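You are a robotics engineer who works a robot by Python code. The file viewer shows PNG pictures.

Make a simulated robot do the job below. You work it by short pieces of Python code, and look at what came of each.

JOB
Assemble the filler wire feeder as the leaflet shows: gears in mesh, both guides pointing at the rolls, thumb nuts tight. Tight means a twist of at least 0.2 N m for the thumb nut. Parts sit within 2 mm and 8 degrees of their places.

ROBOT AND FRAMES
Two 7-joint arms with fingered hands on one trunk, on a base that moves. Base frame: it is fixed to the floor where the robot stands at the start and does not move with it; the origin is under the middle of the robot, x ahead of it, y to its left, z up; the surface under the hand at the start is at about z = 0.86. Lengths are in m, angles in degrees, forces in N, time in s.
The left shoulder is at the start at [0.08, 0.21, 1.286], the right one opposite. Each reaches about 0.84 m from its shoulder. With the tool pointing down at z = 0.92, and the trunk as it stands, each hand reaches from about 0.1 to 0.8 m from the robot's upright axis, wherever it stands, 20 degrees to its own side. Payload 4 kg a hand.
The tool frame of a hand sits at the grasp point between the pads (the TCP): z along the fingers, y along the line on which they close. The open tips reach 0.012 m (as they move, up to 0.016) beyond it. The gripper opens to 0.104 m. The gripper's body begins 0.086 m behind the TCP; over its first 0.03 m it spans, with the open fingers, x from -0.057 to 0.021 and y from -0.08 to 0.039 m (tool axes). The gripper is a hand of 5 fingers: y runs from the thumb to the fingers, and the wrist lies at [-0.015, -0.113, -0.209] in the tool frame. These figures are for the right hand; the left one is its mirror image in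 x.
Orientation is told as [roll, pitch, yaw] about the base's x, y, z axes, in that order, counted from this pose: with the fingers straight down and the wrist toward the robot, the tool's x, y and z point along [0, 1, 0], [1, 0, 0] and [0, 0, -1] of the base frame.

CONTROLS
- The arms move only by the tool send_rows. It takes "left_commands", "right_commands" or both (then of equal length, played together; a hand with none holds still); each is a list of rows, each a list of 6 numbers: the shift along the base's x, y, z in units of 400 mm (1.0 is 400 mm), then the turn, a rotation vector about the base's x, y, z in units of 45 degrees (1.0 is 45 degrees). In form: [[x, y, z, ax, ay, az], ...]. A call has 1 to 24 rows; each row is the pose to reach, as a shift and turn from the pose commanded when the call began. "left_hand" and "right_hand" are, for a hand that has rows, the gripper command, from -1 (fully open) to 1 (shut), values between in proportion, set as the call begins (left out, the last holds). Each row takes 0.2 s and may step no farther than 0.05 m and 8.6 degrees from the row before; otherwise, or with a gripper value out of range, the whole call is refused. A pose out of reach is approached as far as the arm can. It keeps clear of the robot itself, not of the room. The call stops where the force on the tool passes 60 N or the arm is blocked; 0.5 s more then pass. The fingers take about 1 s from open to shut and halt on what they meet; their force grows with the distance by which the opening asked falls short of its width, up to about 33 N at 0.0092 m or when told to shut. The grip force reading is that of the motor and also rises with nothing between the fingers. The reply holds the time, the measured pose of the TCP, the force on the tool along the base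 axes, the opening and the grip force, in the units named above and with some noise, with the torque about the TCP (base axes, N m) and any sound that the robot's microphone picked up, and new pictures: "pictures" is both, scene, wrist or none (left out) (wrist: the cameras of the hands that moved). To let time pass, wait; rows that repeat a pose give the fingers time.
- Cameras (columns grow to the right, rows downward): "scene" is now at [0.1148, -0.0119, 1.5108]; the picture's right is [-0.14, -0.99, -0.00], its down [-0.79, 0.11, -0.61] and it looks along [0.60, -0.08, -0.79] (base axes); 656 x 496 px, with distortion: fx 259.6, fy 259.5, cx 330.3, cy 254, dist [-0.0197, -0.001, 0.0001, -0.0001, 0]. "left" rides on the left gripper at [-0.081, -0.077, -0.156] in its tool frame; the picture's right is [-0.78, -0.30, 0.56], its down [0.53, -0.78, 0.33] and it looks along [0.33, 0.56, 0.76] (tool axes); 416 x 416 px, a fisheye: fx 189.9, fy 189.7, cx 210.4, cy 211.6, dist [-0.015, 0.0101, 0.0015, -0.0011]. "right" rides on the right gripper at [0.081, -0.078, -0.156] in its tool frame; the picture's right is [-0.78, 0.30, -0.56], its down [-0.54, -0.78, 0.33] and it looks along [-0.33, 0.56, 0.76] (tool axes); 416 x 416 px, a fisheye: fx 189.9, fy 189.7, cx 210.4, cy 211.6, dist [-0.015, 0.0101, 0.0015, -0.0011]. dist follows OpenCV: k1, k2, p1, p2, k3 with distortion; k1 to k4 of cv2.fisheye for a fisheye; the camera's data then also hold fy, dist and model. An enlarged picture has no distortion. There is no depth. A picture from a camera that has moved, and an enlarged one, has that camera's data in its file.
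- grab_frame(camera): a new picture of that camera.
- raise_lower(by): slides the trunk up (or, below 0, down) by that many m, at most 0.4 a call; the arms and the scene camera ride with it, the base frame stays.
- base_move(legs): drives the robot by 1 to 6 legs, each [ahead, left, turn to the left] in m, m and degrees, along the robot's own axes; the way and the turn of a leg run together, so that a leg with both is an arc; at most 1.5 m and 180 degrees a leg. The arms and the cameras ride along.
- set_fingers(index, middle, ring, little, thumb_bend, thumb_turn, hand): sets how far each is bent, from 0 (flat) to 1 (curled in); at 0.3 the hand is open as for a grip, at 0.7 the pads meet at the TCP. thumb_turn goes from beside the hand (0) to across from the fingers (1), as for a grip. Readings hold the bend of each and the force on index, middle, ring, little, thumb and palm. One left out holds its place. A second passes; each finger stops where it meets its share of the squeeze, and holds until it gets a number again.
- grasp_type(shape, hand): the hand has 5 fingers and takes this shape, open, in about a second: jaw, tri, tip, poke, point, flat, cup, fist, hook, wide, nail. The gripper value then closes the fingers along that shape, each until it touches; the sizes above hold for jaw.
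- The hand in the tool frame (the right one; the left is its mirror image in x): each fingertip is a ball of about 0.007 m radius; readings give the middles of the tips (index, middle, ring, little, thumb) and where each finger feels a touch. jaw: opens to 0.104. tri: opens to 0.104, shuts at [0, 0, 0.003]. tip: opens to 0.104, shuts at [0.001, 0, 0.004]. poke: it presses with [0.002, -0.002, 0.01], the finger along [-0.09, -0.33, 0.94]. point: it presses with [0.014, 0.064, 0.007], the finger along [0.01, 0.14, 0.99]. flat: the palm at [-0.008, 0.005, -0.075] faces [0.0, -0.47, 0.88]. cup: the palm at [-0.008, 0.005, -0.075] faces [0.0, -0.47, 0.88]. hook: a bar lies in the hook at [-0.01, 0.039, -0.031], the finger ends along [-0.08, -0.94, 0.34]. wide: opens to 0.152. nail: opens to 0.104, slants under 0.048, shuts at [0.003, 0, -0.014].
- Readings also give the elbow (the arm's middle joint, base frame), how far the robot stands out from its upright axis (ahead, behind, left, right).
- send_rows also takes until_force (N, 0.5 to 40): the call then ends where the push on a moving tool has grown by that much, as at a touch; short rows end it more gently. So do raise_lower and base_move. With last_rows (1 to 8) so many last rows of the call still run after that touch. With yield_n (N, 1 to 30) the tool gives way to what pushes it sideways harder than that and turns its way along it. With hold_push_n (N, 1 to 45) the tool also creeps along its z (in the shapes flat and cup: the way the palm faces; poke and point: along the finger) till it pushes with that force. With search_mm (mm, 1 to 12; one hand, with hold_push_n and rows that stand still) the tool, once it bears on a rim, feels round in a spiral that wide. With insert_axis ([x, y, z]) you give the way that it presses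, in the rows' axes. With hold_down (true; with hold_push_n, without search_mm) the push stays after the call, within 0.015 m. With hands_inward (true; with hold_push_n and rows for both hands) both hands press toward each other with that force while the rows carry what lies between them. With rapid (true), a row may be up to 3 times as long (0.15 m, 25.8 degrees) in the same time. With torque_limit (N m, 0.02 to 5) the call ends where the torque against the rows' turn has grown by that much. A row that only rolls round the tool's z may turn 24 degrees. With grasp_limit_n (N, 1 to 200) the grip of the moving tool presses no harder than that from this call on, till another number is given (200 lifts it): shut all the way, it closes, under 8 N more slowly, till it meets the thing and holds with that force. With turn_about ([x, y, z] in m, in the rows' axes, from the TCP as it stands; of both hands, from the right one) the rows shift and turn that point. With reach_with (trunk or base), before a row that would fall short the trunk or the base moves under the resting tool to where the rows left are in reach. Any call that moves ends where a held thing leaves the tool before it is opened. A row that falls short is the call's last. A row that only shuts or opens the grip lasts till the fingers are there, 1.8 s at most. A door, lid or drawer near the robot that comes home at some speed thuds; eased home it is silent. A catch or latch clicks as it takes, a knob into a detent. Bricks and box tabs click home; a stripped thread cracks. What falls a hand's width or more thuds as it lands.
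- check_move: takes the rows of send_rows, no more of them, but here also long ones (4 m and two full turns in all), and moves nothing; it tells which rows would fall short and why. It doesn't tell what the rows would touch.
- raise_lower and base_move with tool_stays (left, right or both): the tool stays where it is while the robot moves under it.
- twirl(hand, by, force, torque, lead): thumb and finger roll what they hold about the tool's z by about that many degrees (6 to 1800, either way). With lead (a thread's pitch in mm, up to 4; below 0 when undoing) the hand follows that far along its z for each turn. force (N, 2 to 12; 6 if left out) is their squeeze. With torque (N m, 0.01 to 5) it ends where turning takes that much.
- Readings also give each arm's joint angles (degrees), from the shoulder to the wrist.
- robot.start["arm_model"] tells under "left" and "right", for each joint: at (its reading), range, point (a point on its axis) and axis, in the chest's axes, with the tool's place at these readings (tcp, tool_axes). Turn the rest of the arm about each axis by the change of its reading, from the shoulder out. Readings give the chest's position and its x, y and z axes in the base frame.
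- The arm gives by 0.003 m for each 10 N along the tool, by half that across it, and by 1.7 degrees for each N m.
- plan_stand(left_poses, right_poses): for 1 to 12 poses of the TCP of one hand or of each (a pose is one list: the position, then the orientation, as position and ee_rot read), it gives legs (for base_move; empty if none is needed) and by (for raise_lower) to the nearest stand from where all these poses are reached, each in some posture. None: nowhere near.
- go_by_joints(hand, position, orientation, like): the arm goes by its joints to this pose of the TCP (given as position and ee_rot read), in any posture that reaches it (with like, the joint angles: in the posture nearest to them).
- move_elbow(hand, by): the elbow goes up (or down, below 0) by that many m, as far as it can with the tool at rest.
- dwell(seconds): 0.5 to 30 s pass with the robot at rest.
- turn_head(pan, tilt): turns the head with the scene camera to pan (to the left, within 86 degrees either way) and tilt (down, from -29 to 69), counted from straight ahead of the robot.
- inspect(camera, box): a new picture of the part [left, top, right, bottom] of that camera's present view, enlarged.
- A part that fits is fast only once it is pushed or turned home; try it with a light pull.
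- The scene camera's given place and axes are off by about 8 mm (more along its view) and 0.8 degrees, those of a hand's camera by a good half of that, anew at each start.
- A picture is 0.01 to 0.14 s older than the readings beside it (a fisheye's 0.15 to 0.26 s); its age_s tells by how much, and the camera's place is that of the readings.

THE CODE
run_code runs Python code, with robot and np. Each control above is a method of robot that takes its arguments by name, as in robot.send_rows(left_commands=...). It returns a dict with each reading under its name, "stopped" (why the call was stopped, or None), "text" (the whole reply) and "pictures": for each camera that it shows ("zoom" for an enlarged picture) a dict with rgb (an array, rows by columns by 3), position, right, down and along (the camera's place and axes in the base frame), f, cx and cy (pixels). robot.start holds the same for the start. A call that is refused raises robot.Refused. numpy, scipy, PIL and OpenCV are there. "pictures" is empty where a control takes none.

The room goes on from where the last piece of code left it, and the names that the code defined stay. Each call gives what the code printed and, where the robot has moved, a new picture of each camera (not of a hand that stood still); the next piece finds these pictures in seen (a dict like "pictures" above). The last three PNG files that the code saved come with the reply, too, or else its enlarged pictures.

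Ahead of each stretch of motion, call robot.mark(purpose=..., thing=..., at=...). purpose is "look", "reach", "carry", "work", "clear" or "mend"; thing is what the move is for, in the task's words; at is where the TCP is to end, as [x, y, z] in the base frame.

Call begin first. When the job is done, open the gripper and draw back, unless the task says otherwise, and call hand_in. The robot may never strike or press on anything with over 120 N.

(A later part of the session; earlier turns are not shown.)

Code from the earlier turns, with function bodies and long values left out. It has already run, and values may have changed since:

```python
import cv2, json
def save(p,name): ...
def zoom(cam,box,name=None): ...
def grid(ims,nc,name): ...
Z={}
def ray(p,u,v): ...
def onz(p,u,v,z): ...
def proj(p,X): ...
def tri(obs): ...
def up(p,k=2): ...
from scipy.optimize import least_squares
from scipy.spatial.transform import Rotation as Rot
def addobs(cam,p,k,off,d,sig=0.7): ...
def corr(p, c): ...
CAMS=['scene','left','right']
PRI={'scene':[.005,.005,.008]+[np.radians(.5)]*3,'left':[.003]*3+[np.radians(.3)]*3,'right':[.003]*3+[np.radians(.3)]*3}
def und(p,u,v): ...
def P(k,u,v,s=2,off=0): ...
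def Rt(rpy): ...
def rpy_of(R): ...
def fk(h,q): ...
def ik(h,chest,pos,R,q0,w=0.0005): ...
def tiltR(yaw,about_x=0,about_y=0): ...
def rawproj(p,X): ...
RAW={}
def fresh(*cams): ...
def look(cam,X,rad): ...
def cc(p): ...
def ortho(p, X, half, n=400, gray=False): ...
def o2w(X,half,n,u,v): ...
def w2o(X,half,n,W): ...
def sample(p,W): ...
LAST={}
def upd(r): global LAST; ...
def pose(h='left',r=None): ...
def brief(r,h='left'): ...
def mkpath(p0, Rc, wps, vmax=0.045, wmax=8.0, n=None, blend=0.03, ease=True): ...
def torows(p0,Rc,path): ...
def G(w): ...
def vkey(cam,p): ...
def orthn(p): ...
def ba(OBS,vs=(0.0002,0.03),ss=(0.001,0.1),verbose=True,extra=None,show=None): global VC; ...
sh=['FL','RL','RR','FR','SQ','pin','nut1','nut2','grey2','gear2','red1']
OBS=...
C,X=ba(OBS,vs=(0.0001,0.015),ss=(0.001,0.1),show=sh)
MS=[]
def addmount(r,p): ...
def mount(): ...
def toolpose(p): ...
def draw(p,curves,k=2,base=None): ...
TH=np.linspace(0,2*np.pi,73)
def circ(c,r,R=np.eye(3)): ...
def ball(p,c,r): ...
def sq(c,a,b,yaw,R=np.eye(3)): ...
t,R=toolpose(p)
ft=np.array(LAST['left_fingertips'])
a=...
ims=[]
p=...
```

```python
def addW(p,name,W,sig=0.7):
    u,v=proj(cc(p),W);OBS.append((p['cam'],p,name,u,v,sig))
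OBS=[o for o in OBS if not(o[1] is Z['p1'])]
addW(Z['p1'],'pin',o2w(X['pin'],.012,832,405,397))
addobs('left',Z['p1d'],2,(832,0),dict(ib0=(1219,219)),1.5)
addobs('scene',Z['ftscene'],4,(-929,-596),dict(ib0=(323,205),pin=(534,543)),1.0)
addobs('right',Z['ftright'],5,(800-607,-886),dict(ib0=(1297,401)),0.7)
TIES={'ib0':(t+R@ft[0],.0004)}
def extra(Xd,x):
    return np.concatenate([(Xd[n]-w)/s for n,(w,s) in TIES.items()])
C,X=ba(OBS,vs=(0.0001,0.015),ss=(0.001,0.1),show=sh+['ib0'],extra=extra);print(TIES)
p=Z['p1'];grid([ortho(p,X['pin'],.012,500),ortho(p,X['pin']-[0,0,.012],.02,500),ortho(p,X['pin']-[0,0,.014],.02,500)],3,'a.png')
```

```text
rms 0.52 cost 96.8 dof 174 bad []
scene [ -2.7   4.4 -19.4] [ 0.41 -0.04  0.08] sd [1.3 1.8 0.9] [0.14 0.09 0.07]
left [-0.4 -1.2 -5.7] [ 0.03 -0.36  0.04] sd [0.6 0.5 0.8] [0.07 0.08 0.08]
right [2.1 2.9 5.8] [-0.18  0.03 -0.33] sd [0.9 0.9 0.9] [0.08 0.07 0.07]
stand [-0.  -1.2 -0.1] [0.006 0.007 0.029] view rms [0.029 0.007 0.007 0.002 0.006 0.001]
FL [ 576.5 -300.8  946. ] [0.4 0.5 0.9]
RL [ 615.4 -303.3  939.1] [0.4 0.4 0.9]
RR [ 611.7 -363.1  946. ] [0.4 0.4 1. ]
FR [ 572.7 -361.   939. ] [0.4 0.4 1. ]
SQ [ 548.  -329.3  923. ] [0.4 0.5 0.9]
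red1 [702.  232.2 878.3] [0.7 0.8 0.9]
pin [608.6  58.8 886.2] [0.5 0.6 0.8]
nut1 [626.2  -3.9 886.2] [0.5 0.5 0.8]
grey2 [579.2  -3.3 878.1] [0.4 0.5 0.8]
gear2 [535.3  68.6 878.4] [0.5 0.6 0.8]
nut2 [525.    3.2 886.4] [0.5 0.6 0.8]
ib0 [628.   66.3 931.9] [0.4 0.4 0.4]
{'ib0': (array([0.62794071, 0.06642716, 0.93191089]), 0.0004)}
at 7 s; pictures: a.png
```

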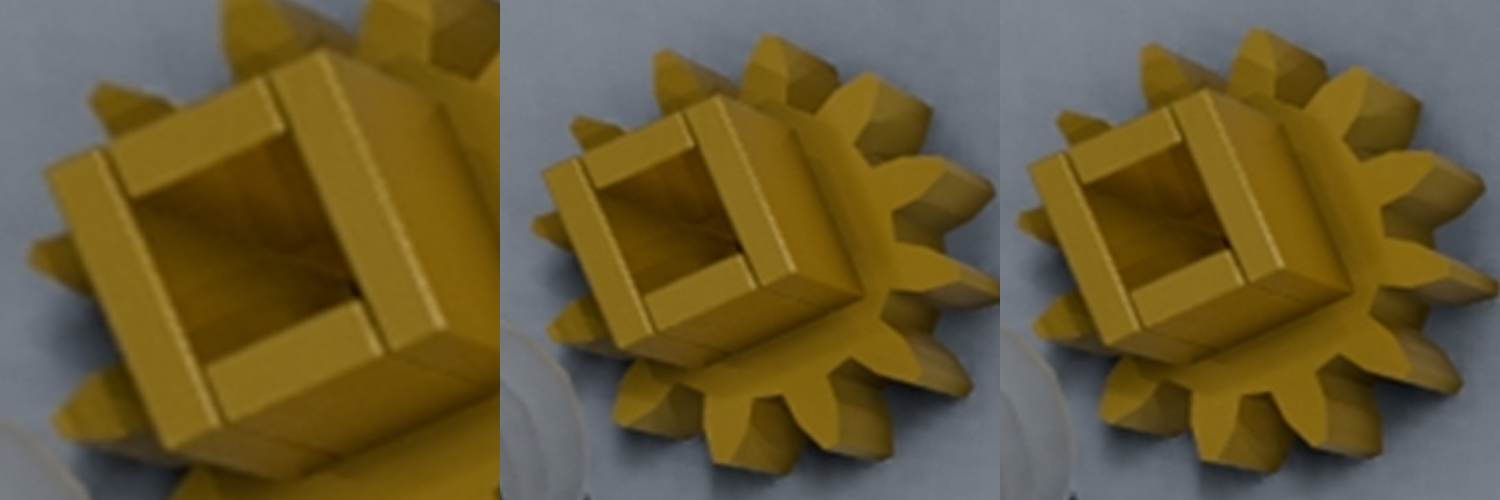

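```python
def cur():
    fresh('left');return toolpose(RAW['left'])
def go(wps,w=None,vmax=.045,wmax=8.,n=None,hold=0,quiet=False,ease=True,blend=True,**kw):
    p0,Rc=cur()
    path=mkpath(p0,Rc,wps,vmax=vmax,wmax=wmax,n=n,ease=ease,blend=blend);path+=[path[-1]]*hold
    if w is not None: kw['left_hand']=G(w)
    k=0
    while k<len(path):
        seg=path[k:k+24];r=upd(robot.send_rows(left_commands=torows(p0,Rc,seg),**kw));k+=24
        if r['stopped']: break
        p0,Rc=seg[-1]
    fresh('left');addmount(r,RAW['left']);t,R=toolpose(RAW['left'])
    if not quiet:
        brief(r);print('   true',(t*1e3).round(2),rpy_of(R).round(2),'err',((t-wps[-1][0])*1e3).round(2),np.degrees(Rot.from_matrix(R@wps[-1][1].T).as_rotvec()).round(2),'rows',len(path))
    return r
def grip(w,n=1,**kw):
    r=upd(robot.send_rows(left_commands=[[0]*6]*n,left_hand=G(w),**kw));brief(r);fresh('left');addmount(r,RAW['left']);t,R=toolpose(RAW['left']);print('   true',(t*1e3).round(2),rpy_of(R).round(2),'tips',r['left_fingertips'][0],r['left_fingertips'][4]);return r
def Y(y): return Rt([0,0,y])
go([(X['pin']+[0,0,.012],Y(23.3)),(X['pin']+[0,0,.0004],Y(23.3))],vmax=.016)
t,R=cur();ft=np.array(LAST['left_fingertips']);fresh('right')
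p=Z['p2']=look('left',X['pin'],.025);q=look('right',X['pin'],.02)
cv=lambda p:[(ball(p,t+R@ft[0],.007),(255,0,0)),(ball(p,t+R@ft[4],.008),(255,0,0)),(sq(X['pin'],.0145,.0145,23.3),(0,255,0))]
def crop(p,im,W,k,h=416):
    u,v=((proj(cc(p),W)+.5)*k).astype(int);u0=int(np.clip(u-h,0,max(im.shape[1]-2*h,0)));v0=int(np.clip(v-h,0,max(im.shape[0]-2*h,0)));return im[v0:v0+2*h,u0:u0+2*h]
grid([draw(p,cv(p)),crop(q,draw(q,cv(q),5),X['pin'],5)],2,'a.png')
```

```text
t 8.2 stop None pos [0.6106, 0.0591, 0.8938] rot [-0.1, -0.9, 23.8] F [0.3, 0.6, 11.8] T [0.06, -0.2, -0.01] w 0.0322 gf 0.1 ff [12.0, 0.0, 0.1, 0.0, 0.1, 0.0] q [-2.8, 10.1, 19.7, 98.9, -7.4, -70.6, 6.2] chest z 1.2868
   | left_touch: [[0.0002, 0.0187, 0.0092], -, -, -, -]
   | left joints allow a turn about the tool's z of: [200.0, -170.0]
   true [610.69  58.9  894.54] [-0.03 -0.92 23.79] err [2.1  0.1  7.95] [ 0.34 -0.86  0.49] rows 5
at 8 s; pictures: scene, left, a.png
```

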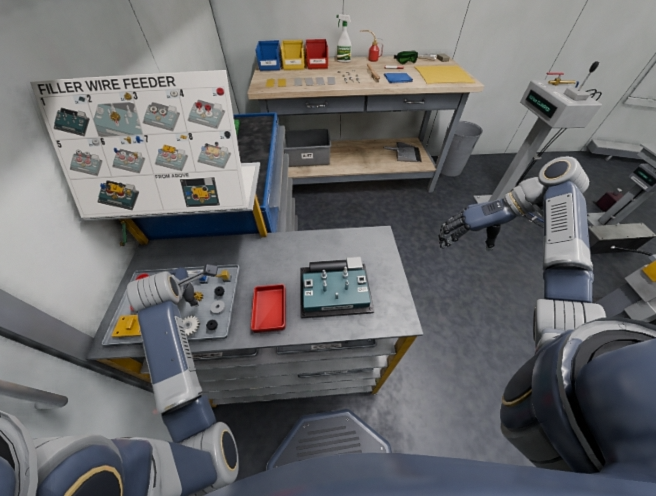

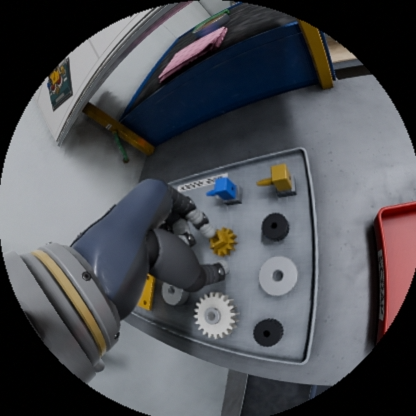

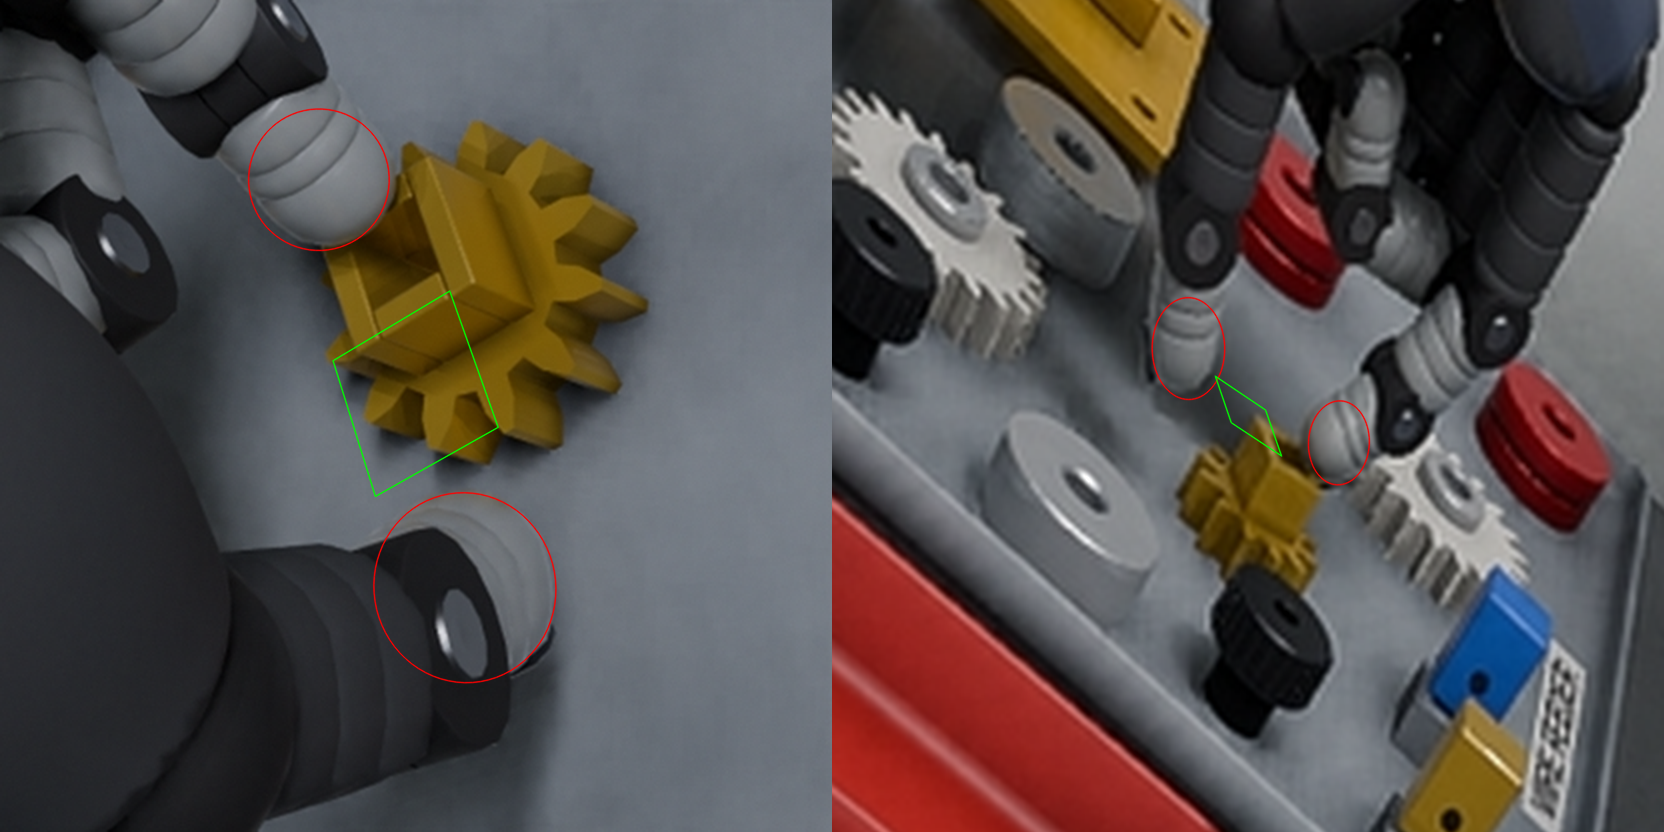

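```python
t,R=cur()
pn=X['pin']+0.0135*np.array([np.cos(np.radians(23.3)),np.sin(np.radians(23.3)),0])
robot.mark(purpose='mend',thing='pinion',at=list(pn+[0,0,.016]))
p0=X['pin']+[0,0,.0004];Rc=Y(23.3)
path=[(p0+[0,0,.008],Rc),(p0+[0,0,.016],Rc),((p0+pn)/2+[0,0,.018],Rc),(pn+[0,0,.018],Rc)]
r=upd(robot.send_rows(left_commands=torows(p0,Rc,path)));brief(r)
t,R=cur();addmount(r,RAW['left']);print((t*1e3).round(2),rpy_of(R).round(2),path[-1][0]*1e3)
p=Z['p3']=look('left',pn,.025);Z['p3b']=look('left',(X['grey2']+X['nut1'])/2,.045)
grid([ortho(p,pn,.015,600),ortho(Z['p3b'],X['nut1'],.015,600)],2,'a.png');print(pn)
```

```text
t 9.4 stop None pos [0.6218, 0.0654, 0.9036] rot [0.0, 0.2, 23.8] F [-0.3, -0.7, 1.3] T [0.02, -0.01, -0.01] w 0.0308 gf 0.1 ff [0.0, 0.0, 0.0, 0.0, 0.1, 0.0] q [-1.9, 13.7, 19.8, 97.8, -7.8, -73.7, 4.5] chest z 1.2863
   | left joints allow a turn about the tool's z of: [190.0, -170.0]
[620.7   64.94 904.43] [-0.01  0.22 23.7 ] [620.98893797  64.13867878 904.19435145]
[0.62098894 0.06413868 0.88619435]
at 9 s; pictures: scene, left, a.png
```

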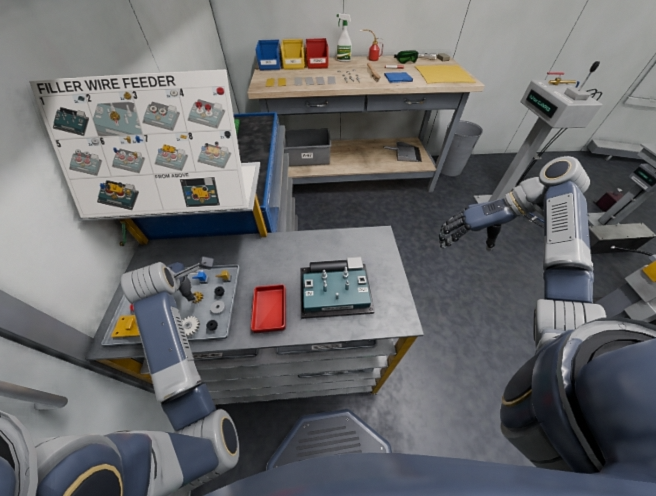

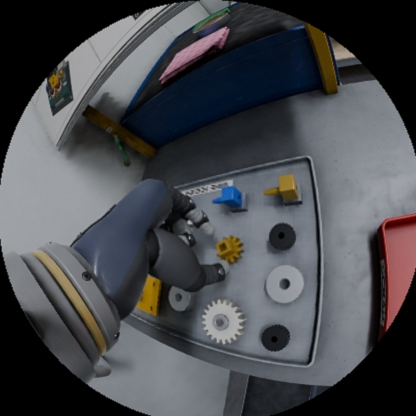

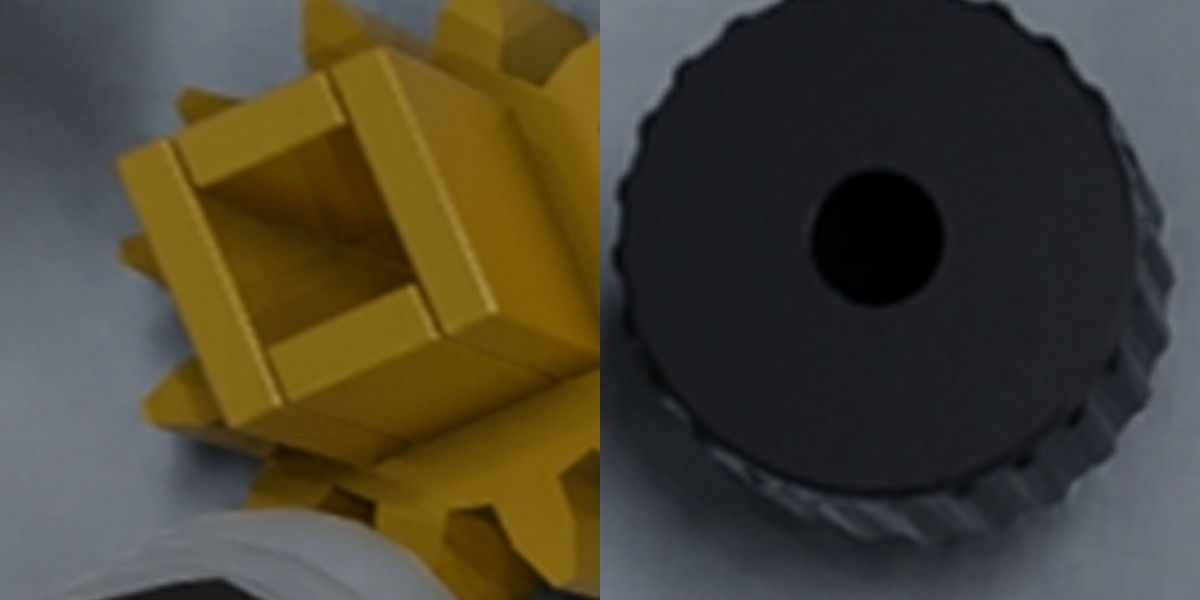

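```python
old=Z['p3'];t,R=cur();print((t*1e3).round(2),rpy_of(R).round(2),RAW['left']['age_s'],old['age_s'],old['position'],RAW['left']['position'])
p=Z['p4']=look('left',pn,.025);Z['p4b']=look('left',(X['grey2']+X['nut1'])/2,.045)
fresh('scene','right');q=look('scene',X['nut1'],.03);q2=look('right',X['nut1'],.03)
grid([ortho(p,pn,.015,400),ortho(Z['p4b'],X['nut1'],.015,400),ortho(Z['p4b'],X['grey2'],.02,400),ortho(q,pn,.015,400),ortho(q,X['nut1'],.015,400),ortho(q,X['grey2'],.02,400),ortho(q2,pn,.015,400),ortho(q2,X['nut1'],.015,400),ortho(q2,X['grey2'],.02,400)],3,'a.png')
```

```text
[620.97  65.05 904.22] [-0.01  0.21 23.73] 0.205 0.205 [ 0.5841 -0.0402  1.0603] [ 0.5841 -0.0402  1.0603]
at 9 s; pictures: a.png
```

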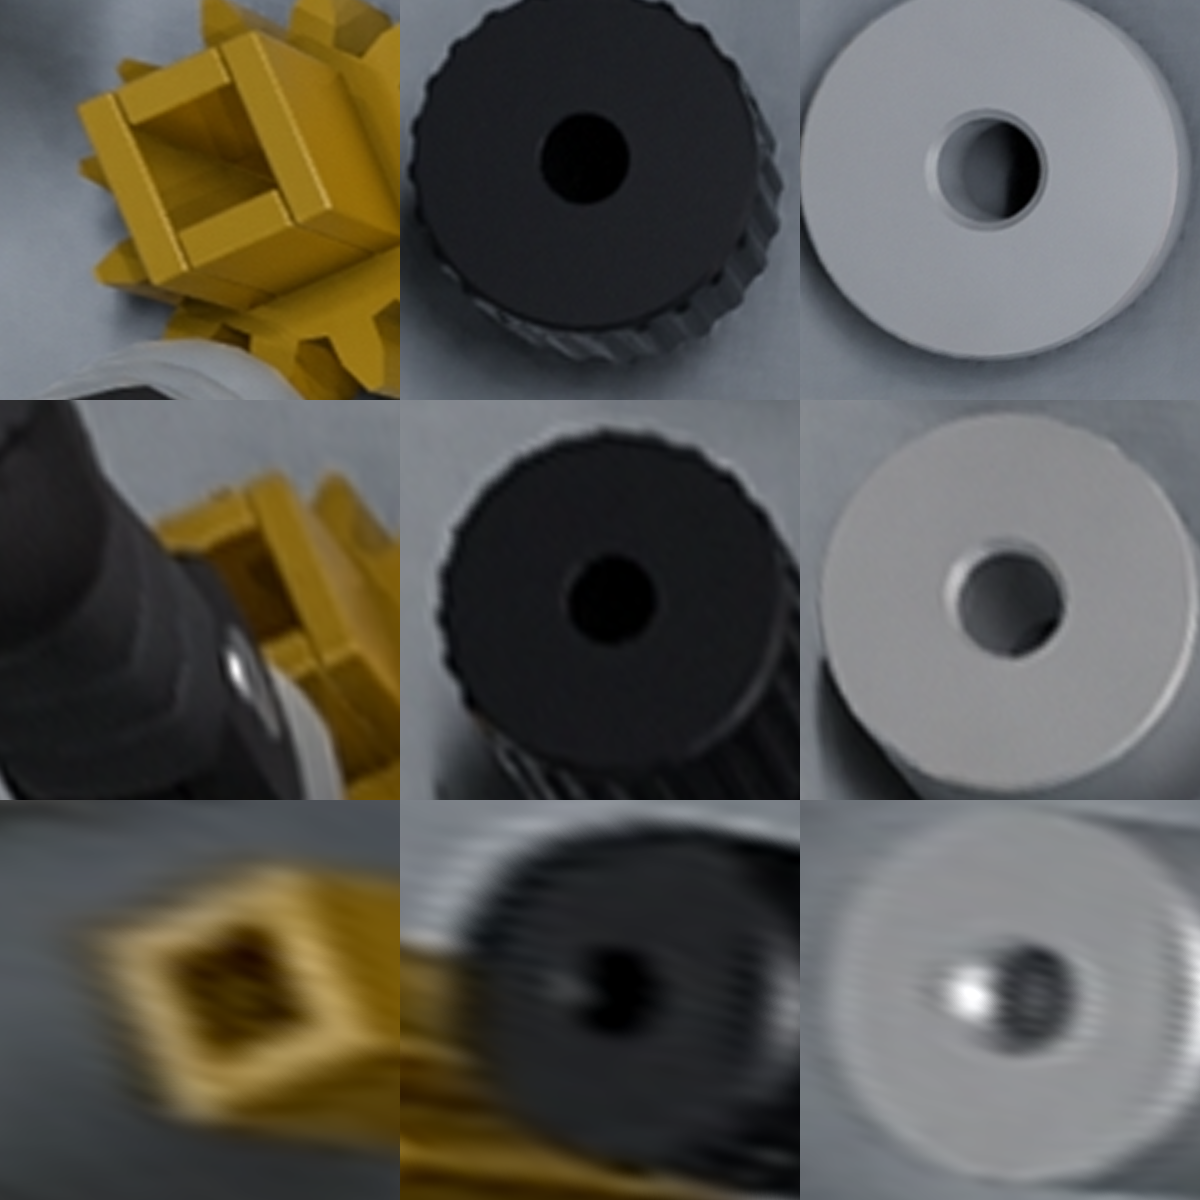

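```python
def settle():
    r=upd(robot.dwell(seconds=0.5));t,R=cur();addmount(r,RAW['left']);return t,R
def fitcurve(p,Xc,pts,nrm,search=.003,fine=.0006,rot=False,sign=0):
    # pts, nrm: Nx2 outline and outward normals in the plane z=Xc[2]; returns centre, turn, mean radial offset, rms
    half=np.abs(pts).max()*1.15+search+.002;n=int(min(900,2*half/.00006));res=2*half/n
    im=ortho(p,Xc,half,n).astype(np.float32)
    sg=max(1.,0.6*np.linalg.norm(cc(p)['position']-Xc)/p['f']/res)
    im=cv2.GaussianBlur(im,(0,0),sg)
    gu=cv2.Sobel(im,cv2.CV_32F,1,0)/8/res/1e3;gv=cv2.Sobel(im,cv2.CV_32F,0,1)/8/res/1e3
    def resp(Pw,Nw):
        u=(-Pw[...,1]/res+(n-1)/2).astype(np.float32);v=(-Pw[...,0]/res+(n-1)/2).astype(np.float32)
        g=-cv2.remap(gu,u,v,cv2.INTER_LINEAR)*Nw[...,1:2]-cv2.remap(gv,u,v,cv2.INTER_LINEAR)*Nw[...,0:1]
        return np.linalg.norm(g,axis=-1) if sign==0 else np.maximum(sign*g.sum(-1)/1.73,0)
    def rz(a): return np.array([[np.cos(a),-np.sin(a)],[np.sin(a),np.cos(a)]])
    g=np.arange(-search,search+1e-9,.00015);D=np.stack(np.meshgrid(g,g),-1).reshape(-1,2);best=(-1,)
    for a in (np.radians(np.arange(-rot,rot+.1,1.)) if rot else [0.]):
        sc=np.sqrt(resp(D[:,None]+(pts@rz(a).T)[None],(nrm@rz(a).T)[None])).mean(1);i=sc.argmax()
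        if sc[i]>best[0]: best=(sc[i],D[i].copy(),a)
    d,a=best[1],best[2];dr=0
    for it in range(3):
        Pw=pts@rz(a).T;Nw=nrm@rz(a).T;s=np.linspace(-fine,fine,41)
        e=resp((d+Pw+dr*Nw)[:,None]+s[None,:,None]*Nw[:,None],Nw[:,None]);k=e.argmax(1);w=e.max(1);ok=(k>0)&(k<40)&(w>0.15*np.percentile(w,80))
        A=np.c_[Nw,np.ones(len(Nw))]
        if rot: A=np.c_[A,Pw[:,0]*Nw[:,1]-Pw[:,1]*Nw[:,0]]
        sol=least_squares(lambda x:(A[ok]@x-s[k][ok]*1e3),np.zeros(A.shape[1]),loss='cauchy',f_scale=.08);x=sol.x/1e3
        d=d+x[:2];dr+=x[2]
        if rot: a+=x[3]
    W=np.array([Xc[0]+d[0],Xc[1]+d[1],Xc[2]])
    th=ortho(p,Xc,half,300);Pw=d+pts@rz(a).T+dr*nrm@rz(a).T
    for q in w2o(Xc,half,300,np.c_[Pw+Xc[:2],0*Pw[:,0]])[::3]: cv2.circle(th,tuple(np.round(q*16).astype(int)),12,(0,255,0),-1,cv2.LINE_AA,4)
    return dict(c=W,a=np.degrees(a),dr=dr,med=np.median(abs(sol.fun)),ok=ok.mean(),im=th)
def ring(r,n=120):
    t=np.linspace(0,2*np.pi,n,endpoint=False);N=np.c_[np.cos(t),np.sin(t)];return r*N,N
def rect(a,b,yaw,n=30):
    s=np.linspace(-.85,.85,n);o=np.ones(n)
    P_=np.r_[np.c_[o*a/2,s*b/2],np.c_[-o*a/2,s*b/2],np.c_[s*a/2,o*b/2],np.c_[s*a/2,-o*b/2]];N=np.r_[np.c_[o,0*o],np.c_[-o,0*o],np.c_[0*o,o],np.c_[0*o,-o]]
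    Rz=Rot.from_euler('z',yaw,degrees=True).as_matrix()[:2,:2];return P_@Rz.T,N@Rz.T
def rep(n,f,ref=None): print(n,(f['c']*1e3).round(2),'d',((f['c']-ref)*1e3).round(2) if ref is not None else '','a %.2f dr %.2f med %.3f ok %.2f'%(f['a'],f['dr']*1e3,f['med'],f['ok']))
t,R=settle();print((t*1e3).round(2),rpy_of(R).round(2))
Z['p5']=look('left',pn,.025);ims=[]
f=fitcurve(Z['p5'],pn,*rect(.0146,.0146,23.3),search=.004,rot=5);rep('pin',f,pn);ims.append(f['im']);fp=f
HR=dict(nut1=.0033,nut2=.0033,gear2=.0053,gear1=.0053,grey1=.0061,grey2=.0061,red1=.0061,red2=.0061)
F5={}
for n in ('nut1','nut2','gear2','grey2','grey1'):
    p=look('left',X[n],.02);f=fitcurve(p,X[n],*ring(HR[n]));rep(n,f,X[n]);ims.append(f['im']);F5[n]=(p,f)
grid(ims,6,'a.png')
```

```text
[620.85  65.38 904.27] [-0.    0.11 23.72]
pin [622.7   63.18 886.19] d [ 1.72 -0.96  0.  ] a 0.09 dr 0.03 med 0.026 ok 0.99
nut1 [627.59  -3.34 886.17] d [1.44 0.51 0.  ] a 0.00 dr 0.09 med 0.029 ok 1.00
nut2 [526.49   3.66 886.42] d [1.54 0.5  0.  ] a 0.00 dr 0.06 med 0.033 ok 1.00
gear2 [536.83  69.01 878.45] d [1.55 0.43 0.  ] a 0.00 dr 0.10 med 0.031 ok 0.94
grey2 [580.64  -2.57 878.08] d [1.41 0.73 0.  ] a 0.00 dr 0.04 med 0.002 ok 0.58
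grey1 [560.98 132.74 878.21] d [1.53 0.2  0.  ] a 0.00 dr -0.05 med 0.035 ok 0.95
at 10 s; pictures: scene, a.png
```

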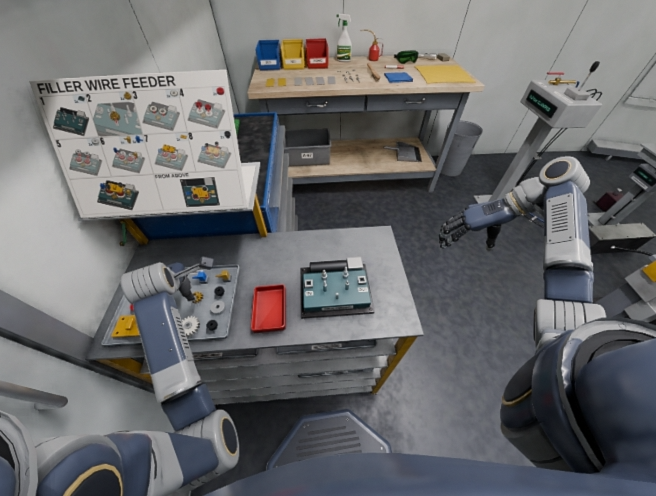

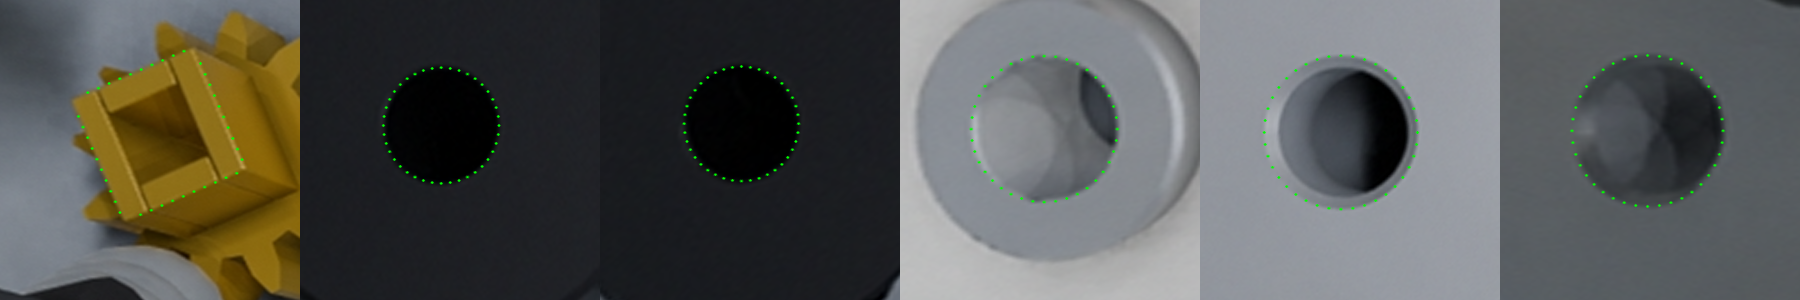

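```python
fresh('scene','right');ims=[]
q=look('scene',t+[0,0,-.015],.02);q2=look('right',t+[0,0,-.015],.02)
for lab,p in (('scene old',Z['ftscene']),('scene new',q),('right old',Z['ftright']),('right new',q2)):
    print(lab,p['position'],p['along'])
    for n in ('nut1','nut2','gear2'):
        try:
            f=fitcurve(p,X[n],*ring(HR[n]));rep(n,f,X[n])
        except Exception as e: print(e)
ft=np.array(LAST['left_fingertips']);pn=fp['c']
cv=lambda p:[(ball(p,t+R@ft[0],.007),(255,0,0)),(ball(p,t+R@ft[4],.008),(255,0,0)),(sq(pn,.0146,.0146,23.4),(0,255,0))]+[(circ(X[n],HR[n]),(0,255,255)) for n in HR]
grid([crop(q,draw(q,cv(q),4),t+[0,0,-.015],4),crop(q2,draw(q2,cv(q2),5),t+[0,0,-.015],5)],2,'a.png')
```

```text
scene old [ 0.2322 -0.2714  1.5119] [ 0.6031 -0.084  -0.7932]
nut1 [626.05  -4.44 886.17] d [-0.11 -0.59  0.  ] a 0.00 dr 0.02 med 0.063 ok 1.00
nut2 [524.89   2.41 886.42] d [-0.07 -0.75  0.  ] a 0.00 dr 0.01 med 0.059 ok 1.00
gear2 [534.95  67.66 878.45] d [-0.32 -0.93  0.  ] a 0.00 dr -0.07 med 0.056 ok 1.00
scene new [ 0.2322 -0.2714  1.5119] [ 0.6031 -0.084  -0.7932]
nut1 [626.16  -4.67 886.17] d [ 0.01 -0.81  0.  ] a 0.00 dr 0.02 med 0.060 ok 1.00
nut2 [524.94   2.18 886.42] d [-0.01 -0.97  0.  ] a 0.00 dr -0.00 med 0.058 ok 1.00
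gear2 [535.04  67.44 878.45] d [-0.24 -1.15  0.  ] a 0.00 dr -0.12 med 0.034 ok 1.00
right old [ 0.4994 -0.7331  1.1553] [ 0.4671  0.4508 -0.7606]
nut1 [626.14  -4.82 886.17] d [-0.02 -0.96  0.  ] a 0.00 dr -0.21 med 0.047 ok 0.80
nut2 [524.99   0.23 886.42] d [ 0.04 -2.92  0.  ] a 0.00 dr -0.27 med 0.058 ok 0.81
gear2 [535.12  64.85 878.45] d [-0.16 -3.74  0.  ] a 0.00 dr -0.44 med 0.050 ok 0.72
right new [ 0.4999 -0.7346  1.1554] [ 0.4664  0.4532 -0.7596]
nut1 [626.41  -4.61 886.17] d [ 0.26 -0.75  0.  ] a 0.00 dr -0.14 med 0.058 ok 0.76
nut2 [524.95   0.15 886.42] d [-0. -3.  0.] a 0.00 dr -0.08 med 0.034 ok 0.77
gear2 [534.97  65.06 878.45] d [-0.3  -3.53  0.  ] a 0.00 dr -0.49 med 0.083 ok 0.89
at 10 s; pictures: a.png
```

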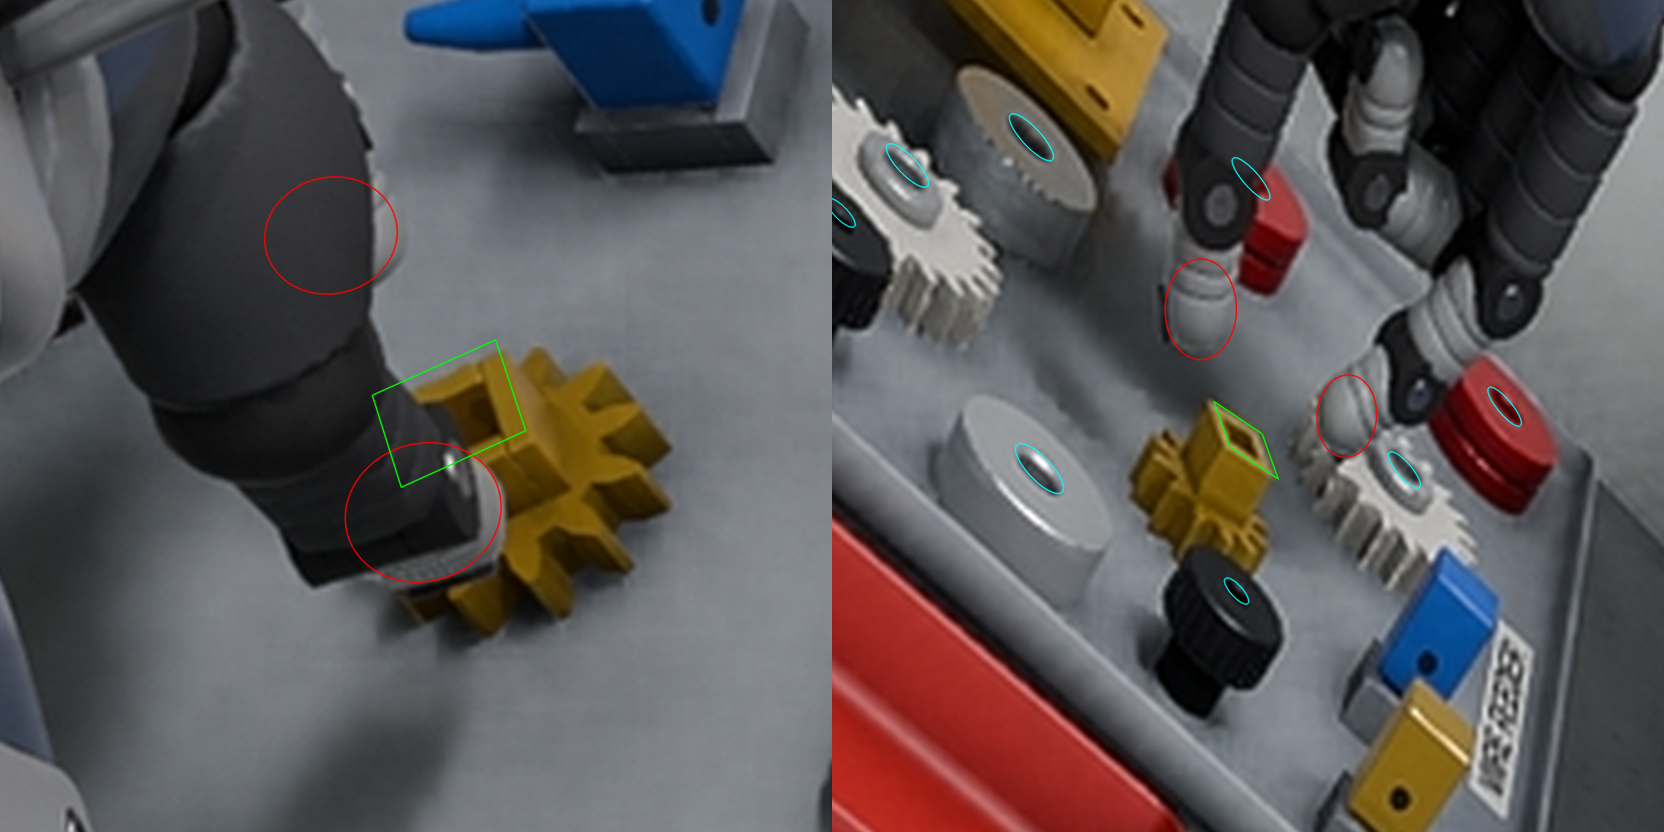

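```python
for n,(p,f) in F5.items(): addW(p,n,f['c'],.4)
robot.mark(purpose='reach',thing='pinion',at=list(pn))
go([(pn+[0,0,.010],Y(23.4)),(pn+[0,0,.0005],Y(23.4))],vmax=.005,until_force=3)
t,R=settle();ft=np.array(LAST['left_fingertips']);fresh('right');print((t*1e3).round(2),LAST['left_contact_force'])
p=Z['p6']=look('left',pn,.025);q=look('right',pn,.02)
f=fitcurve(p,pn,*rect(.0146,.0146,23.4),search=.004,rot=5);rep('pin',f,t)
for n in ('nut1','nut2','gear2'):
    pp=look('left',X[n],.02);ff=fitcurve(pp,X[n],*ring(HR[n]));rep(n,ff,X[n]);addW(pp,n,ff['c'],.4)
cv=lambda p:[(ball(p,t+R@ft[0],.007),(255,0,0)),(ball(p,t+R@ft[4],.008),(255,0,0)),(sq(f['c'],.0146,.0146,23.4),(0,255,0))]
grid([draw(p,cv(p)),crop(q,draw(q,cv(q),5),pn,5)],2,'a.png')
```

```text
t 11.5 stop None pos [0.6233, 0.0628, 0.8877] rot [0.1, 0.1, 23.2] F [0.4, -0.8, -0.1] T [0.0, 0.02, -0.03] w 0.0298 gf 0.0 ff [0.0, 0.0, 0.0, 0.0, 0.0, 0.0] q [-2.1, 12.6, 19.7, 95.2, -7.5, -70.1, 4.9] chest z 1.2863
   | left joints allow a turn about the tool's z of: [190.0, -170.0]
   true [624.21  63.18 885.71] [ 0.05  0.08 23.28] err [ 1.51  0.   -0.99] [ 0.02  0.09 -0.12] rows 6
[624.13  63.19 885.72] [0.3, 0.3, -0.3]
pin [623.08  62.39 886.19] d [-1.04 -0.8   0.48] a 0.48 dr -0.01 med 0.031 ok 0.97
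nut1 [628.06  -3.92 886.17] d [ 1.91 -0.06  0.  ] a 0.00 dr 0.06 med 0.058 ok 1.00
nut2 [527.35   2.94 886.42] d [ 2.4  -0.21  0.  ] a 0.00 dr 0.04 med 0.032 ok 1.00
gear2 [537.57  68.06 878.45] d [ 2.29 -0.53  0.  ] a 0.00 dr 0.07 med 0.056 ok 0.97
at 12 s; pictures: scene, left, a.png
```

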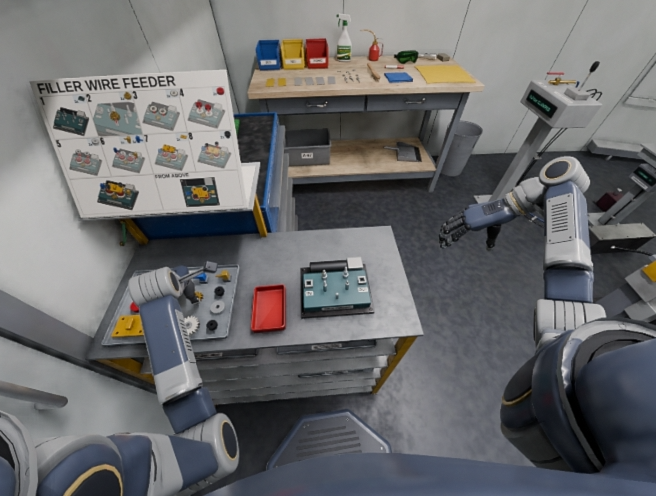

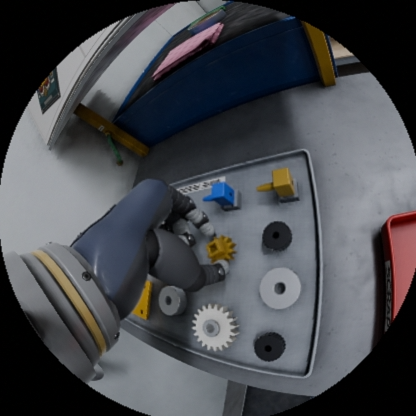

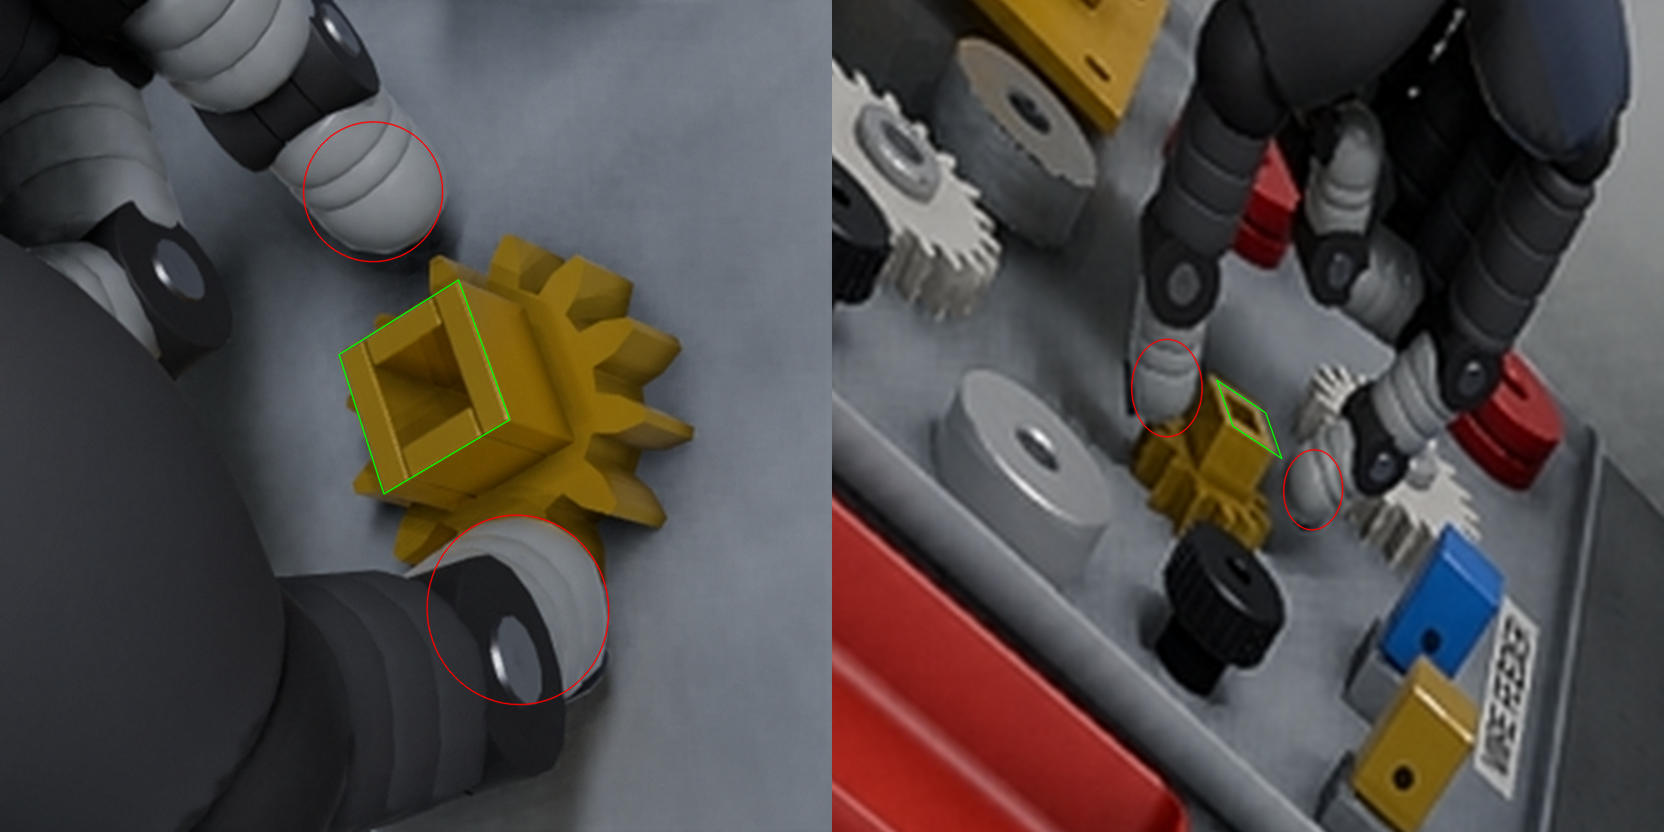

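```python
for n in ('nut1','nut2','gear2'):
    for pp in (Z['ftscene'],): addW(pp,n,fitcurve(pp,X[n],*ring(HR[n]))['c'],.4)
addW(Z['p5'],'pinB',fp['c'],.4);addW(Z['p6'],'pinB',f['c'],.4)
for n in ('grey1','grey2'):
    pp=look('left',X[n],.02);ff=fitcurve(pp,X[n],*ring(HR[n]));rep(n,ff,X[n]);addW(pp,n,ff['c'],.6)
def applyview(p,vc,W):
    Rr=orthn(p);return p['position']+Rr@(vc[:3]+Rot.from_rotvec(vc[3:]).apply(Rr.T@(W-p['position'])))
t1,R1=toolpose(Z['p1d']);BALL1=t1+R1@np.array([-0.0003,0.0222,0.0036])
def extra(Xd,x):
    views=list(dict.fromkeys(vkey(o[0],o[1]) for o in OBS if o[2] in Xd));i=views.index(vkey('left',Z['p1d']))
    e=list((Xd['ib0']-applyview(Z['p1d'],x[24+6*i:30+6*i],BALL1))/.0004)
    for a,b in [('nut1','nut2'),('nut1','pinB'),('pin','pinB'),('grey1','grey2'),('grey1','gear2'),('gear1','gear2'),('red1','red2'),('red1','grey1'),('FL','RR'),('FR','RL'),('iRL','oRR'),('iFR','oFL'),('iRR','iFL'),('iRL','iFL')]: e.append((Xd[a][2]-Xd[b][2])/.00015)
    return np.array(e)
C,X=ba(OBS,vs=(0.0006,0.08),ss=(0.001,0.1),show=sh+['ib0','pinB'],extra=extra)
def truepose(p):
    vc=VC[vkey('left',p)];t,R=toolpose(p);Rr=orthn(p)
    return applyview(p,vc,t),Rr@Rot.from_rotvec(vc[3:]).as_matrix()@Rr.T@R
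for k in ('l1','lt1','p1','p5','p6'):
    a,Ra=toolpose(Z[k]);b,Rb=truepose(Z[k]);print(k,(a*1e3).round(1),rpy_of(Ra).round(2),'->',(b*1e3).round(1),rpy_of(Rb).round(2))
print(np.array([m[0] for m in MS]).round(4),np.std([m[0] for m in MS],0))
```

```text
grey1 [561.55 131.49 878.21] d [ 2.1  -1.06  0.  ] a 0.00 dr -0.05 med 0.032 ok 0.92
grey2 [581.3   -3.17 878.08] d [2.07 0.13 0.  ] a 0.00 dr 0.02 med 0.001 ok 0.57
rms 0.51 cost 107.5 dof 215 bad []
scene [ -3.1   4.6 -19.6] [ 0.43 -0.06  0.24] sd [1.7 1.8 1.4] [0.14 0.13 0.1 ]
left [-0.4 -0.8 -5.5] [ 0.18 -0.48  0.16] sd [0.6 0.6 0.9] [0.11 0.11 0.11]
right [1.8 2.1 5.7] [-0.25  0.03 -0.16] sd [1.  1.  1.2] [0.1 0.1 0.1]
stand [-0.  -0.8 -0. ] [ 0.005  0.004 -0.022] view rms [0.231 0.299 0.264 0.023 0.022 0.027]
FL [ 576.9 -300.1  945.8] [0.6 0.8 0.9]
RL [ 615.8 -302.6  938.8] [0.6 0.7 0.9]
RR [ 612.  -362.5  945.8] [0.7 0.8 0.9]
FR [ 572.9 -360.3  938.8] [0.7 0.8 0.9]
SQ [ 548.3 -328.5  922.8] [0.7 0.8 0.9]
red1 [704.5 233.8 877.6] [0.9 0.9 0.9]
pin [610.1  59.9 885.8] [0.6 0.7 0.9]
nut1 [627.5  -3.1 885.7] [0.6 0.7 0.8]
grey2 [580.5  -2.2 877.6] [0.6 0.7 0.9]
gear2 [536.7  69.8 877.7] [0.6 0.7 0.8]
nut2 [526.3   4.2 885.7] [0.6 0.7 0.8]
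ib0 [629.4  67.1 931.8] [0.5 0.5 0.6]
pinB [622.8  63.7 885.8] [0.6 0.7 0.8]
l1 [ 474.3  163.6 1097.9] [-0.02  0.18  0.02] -> [ 474.6  164.1 1098.1] [0.02 0.15 0.02]
lt1 [ 592.7  -96.  1098.4] [0.05 0.17 0.05] -> [ 592.6  -96.4 1098.1] [0.04 0.19 0.03]
p1 [607.9  58.3 935.5] [ 0.03  0.05 23.72] -> [608.9  58.5 935.4] [-0.01 -0.01 23.72]
p5 [620.7  65.3 904.8] [ 0.04  0.12 23.7 ] -> [620.4  65.  904.7] [ 0.03  0.12 23.74]
p6 [624.   63.1 886. ] [ 0.05  0.07 23.28] -> [623.2  63.2 886.4] [ 0.08  0.1  23.26]
[[-0.0812 -0.076  -0.1556]
 [-0.0816 -0.0767 -0.155 ]
 [-0.082  -0.0764 -0.1562]
 [-0.0814 -0.0777 -0.1564]
 [-0.0812 -0.0777 -0.1566]
 [-0.0814 -0.0757 -0.1536]
 [-0.0814 -0.0757 -0.1536]] [0.00024878 0.00079737 0.00117367]
at 12 s; pictures: 113_zoom.png, 114_zoom.png
```

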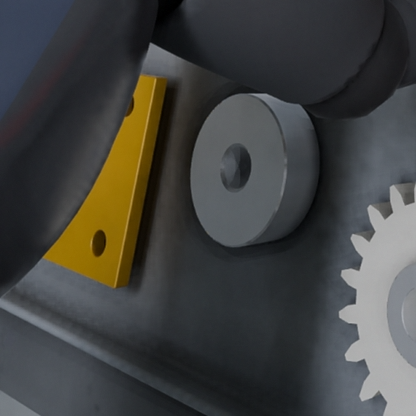

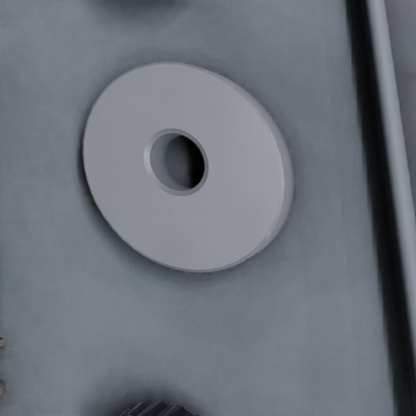

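```python
MT=np.array([-0.0814,-0.0767,-0.1558]);MR=Rot.from_matrix([m[1] for m in MS]).mean().as_matrix()
def mount(): return MT,MR
t1,R1=toolpose(Z['p1d']);BALL1=t1+R1@np.array([-0.0003,0.0222,0.0036])
r=grip(0,grasp_limit_n=12)
t,R=cur();ft=np.array(LAST['left_fingertips']);fresh('right')
p=look('left',pn,.025);q=look('right',pn,.02)
f=fitcurve(p,pn,*rect(.0146,.0146,23.4),search=.004,rot=8);rep('pin',f,t)
cv=lambda p:[(sq(f['c'],.0146,.0146,23.4+f['a']),(0,255,0))]
grid([draw(p,cv(p)),crop(q,draw(q,cv(q),5),pn,5)],2,'a.png')
```

```text
t 13.7 stop None pos [0.6221, 0.0625, 0.8857] rot [0.1, 0.1, 23.2] F [0.7, 1.0, -0.1] T [0.04, 0.01, 0.02] w 0.0096 gf 11.8 ff [10.9, 0.1, 0.0, 0.0, 10.9, 0.1] q [-2.1, 12.4, 19.6, 95.4, -7.5, -70.2, 5.0] chest z 1.2863
   | left_mean force: [0.23, 0.19, 0.23]
   | left_touch: [[-0.0014, 0.0054, 0.0049], -, -, -, [-0.0002, -0.0095, 0.0028]]
   | right_mean force: [-0.04, -0.01, 0.06]
   | left joints allow a turn about the tool's z of: [190.0, -170.0]
   true [622.84  62.87 887.28] [ 0.02  0.03 23.25] tips [-0.0027, 0.0091, 0.0039] [0.0004, -0.0147, 0.0033]
pin [622.96  64.3  886.19] d [ 0.12  1.43 -1.08] a -3.96 dr -0.09 med 0.052 ok 0.82
at 14 s; pictures: scene, left, a.png
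```

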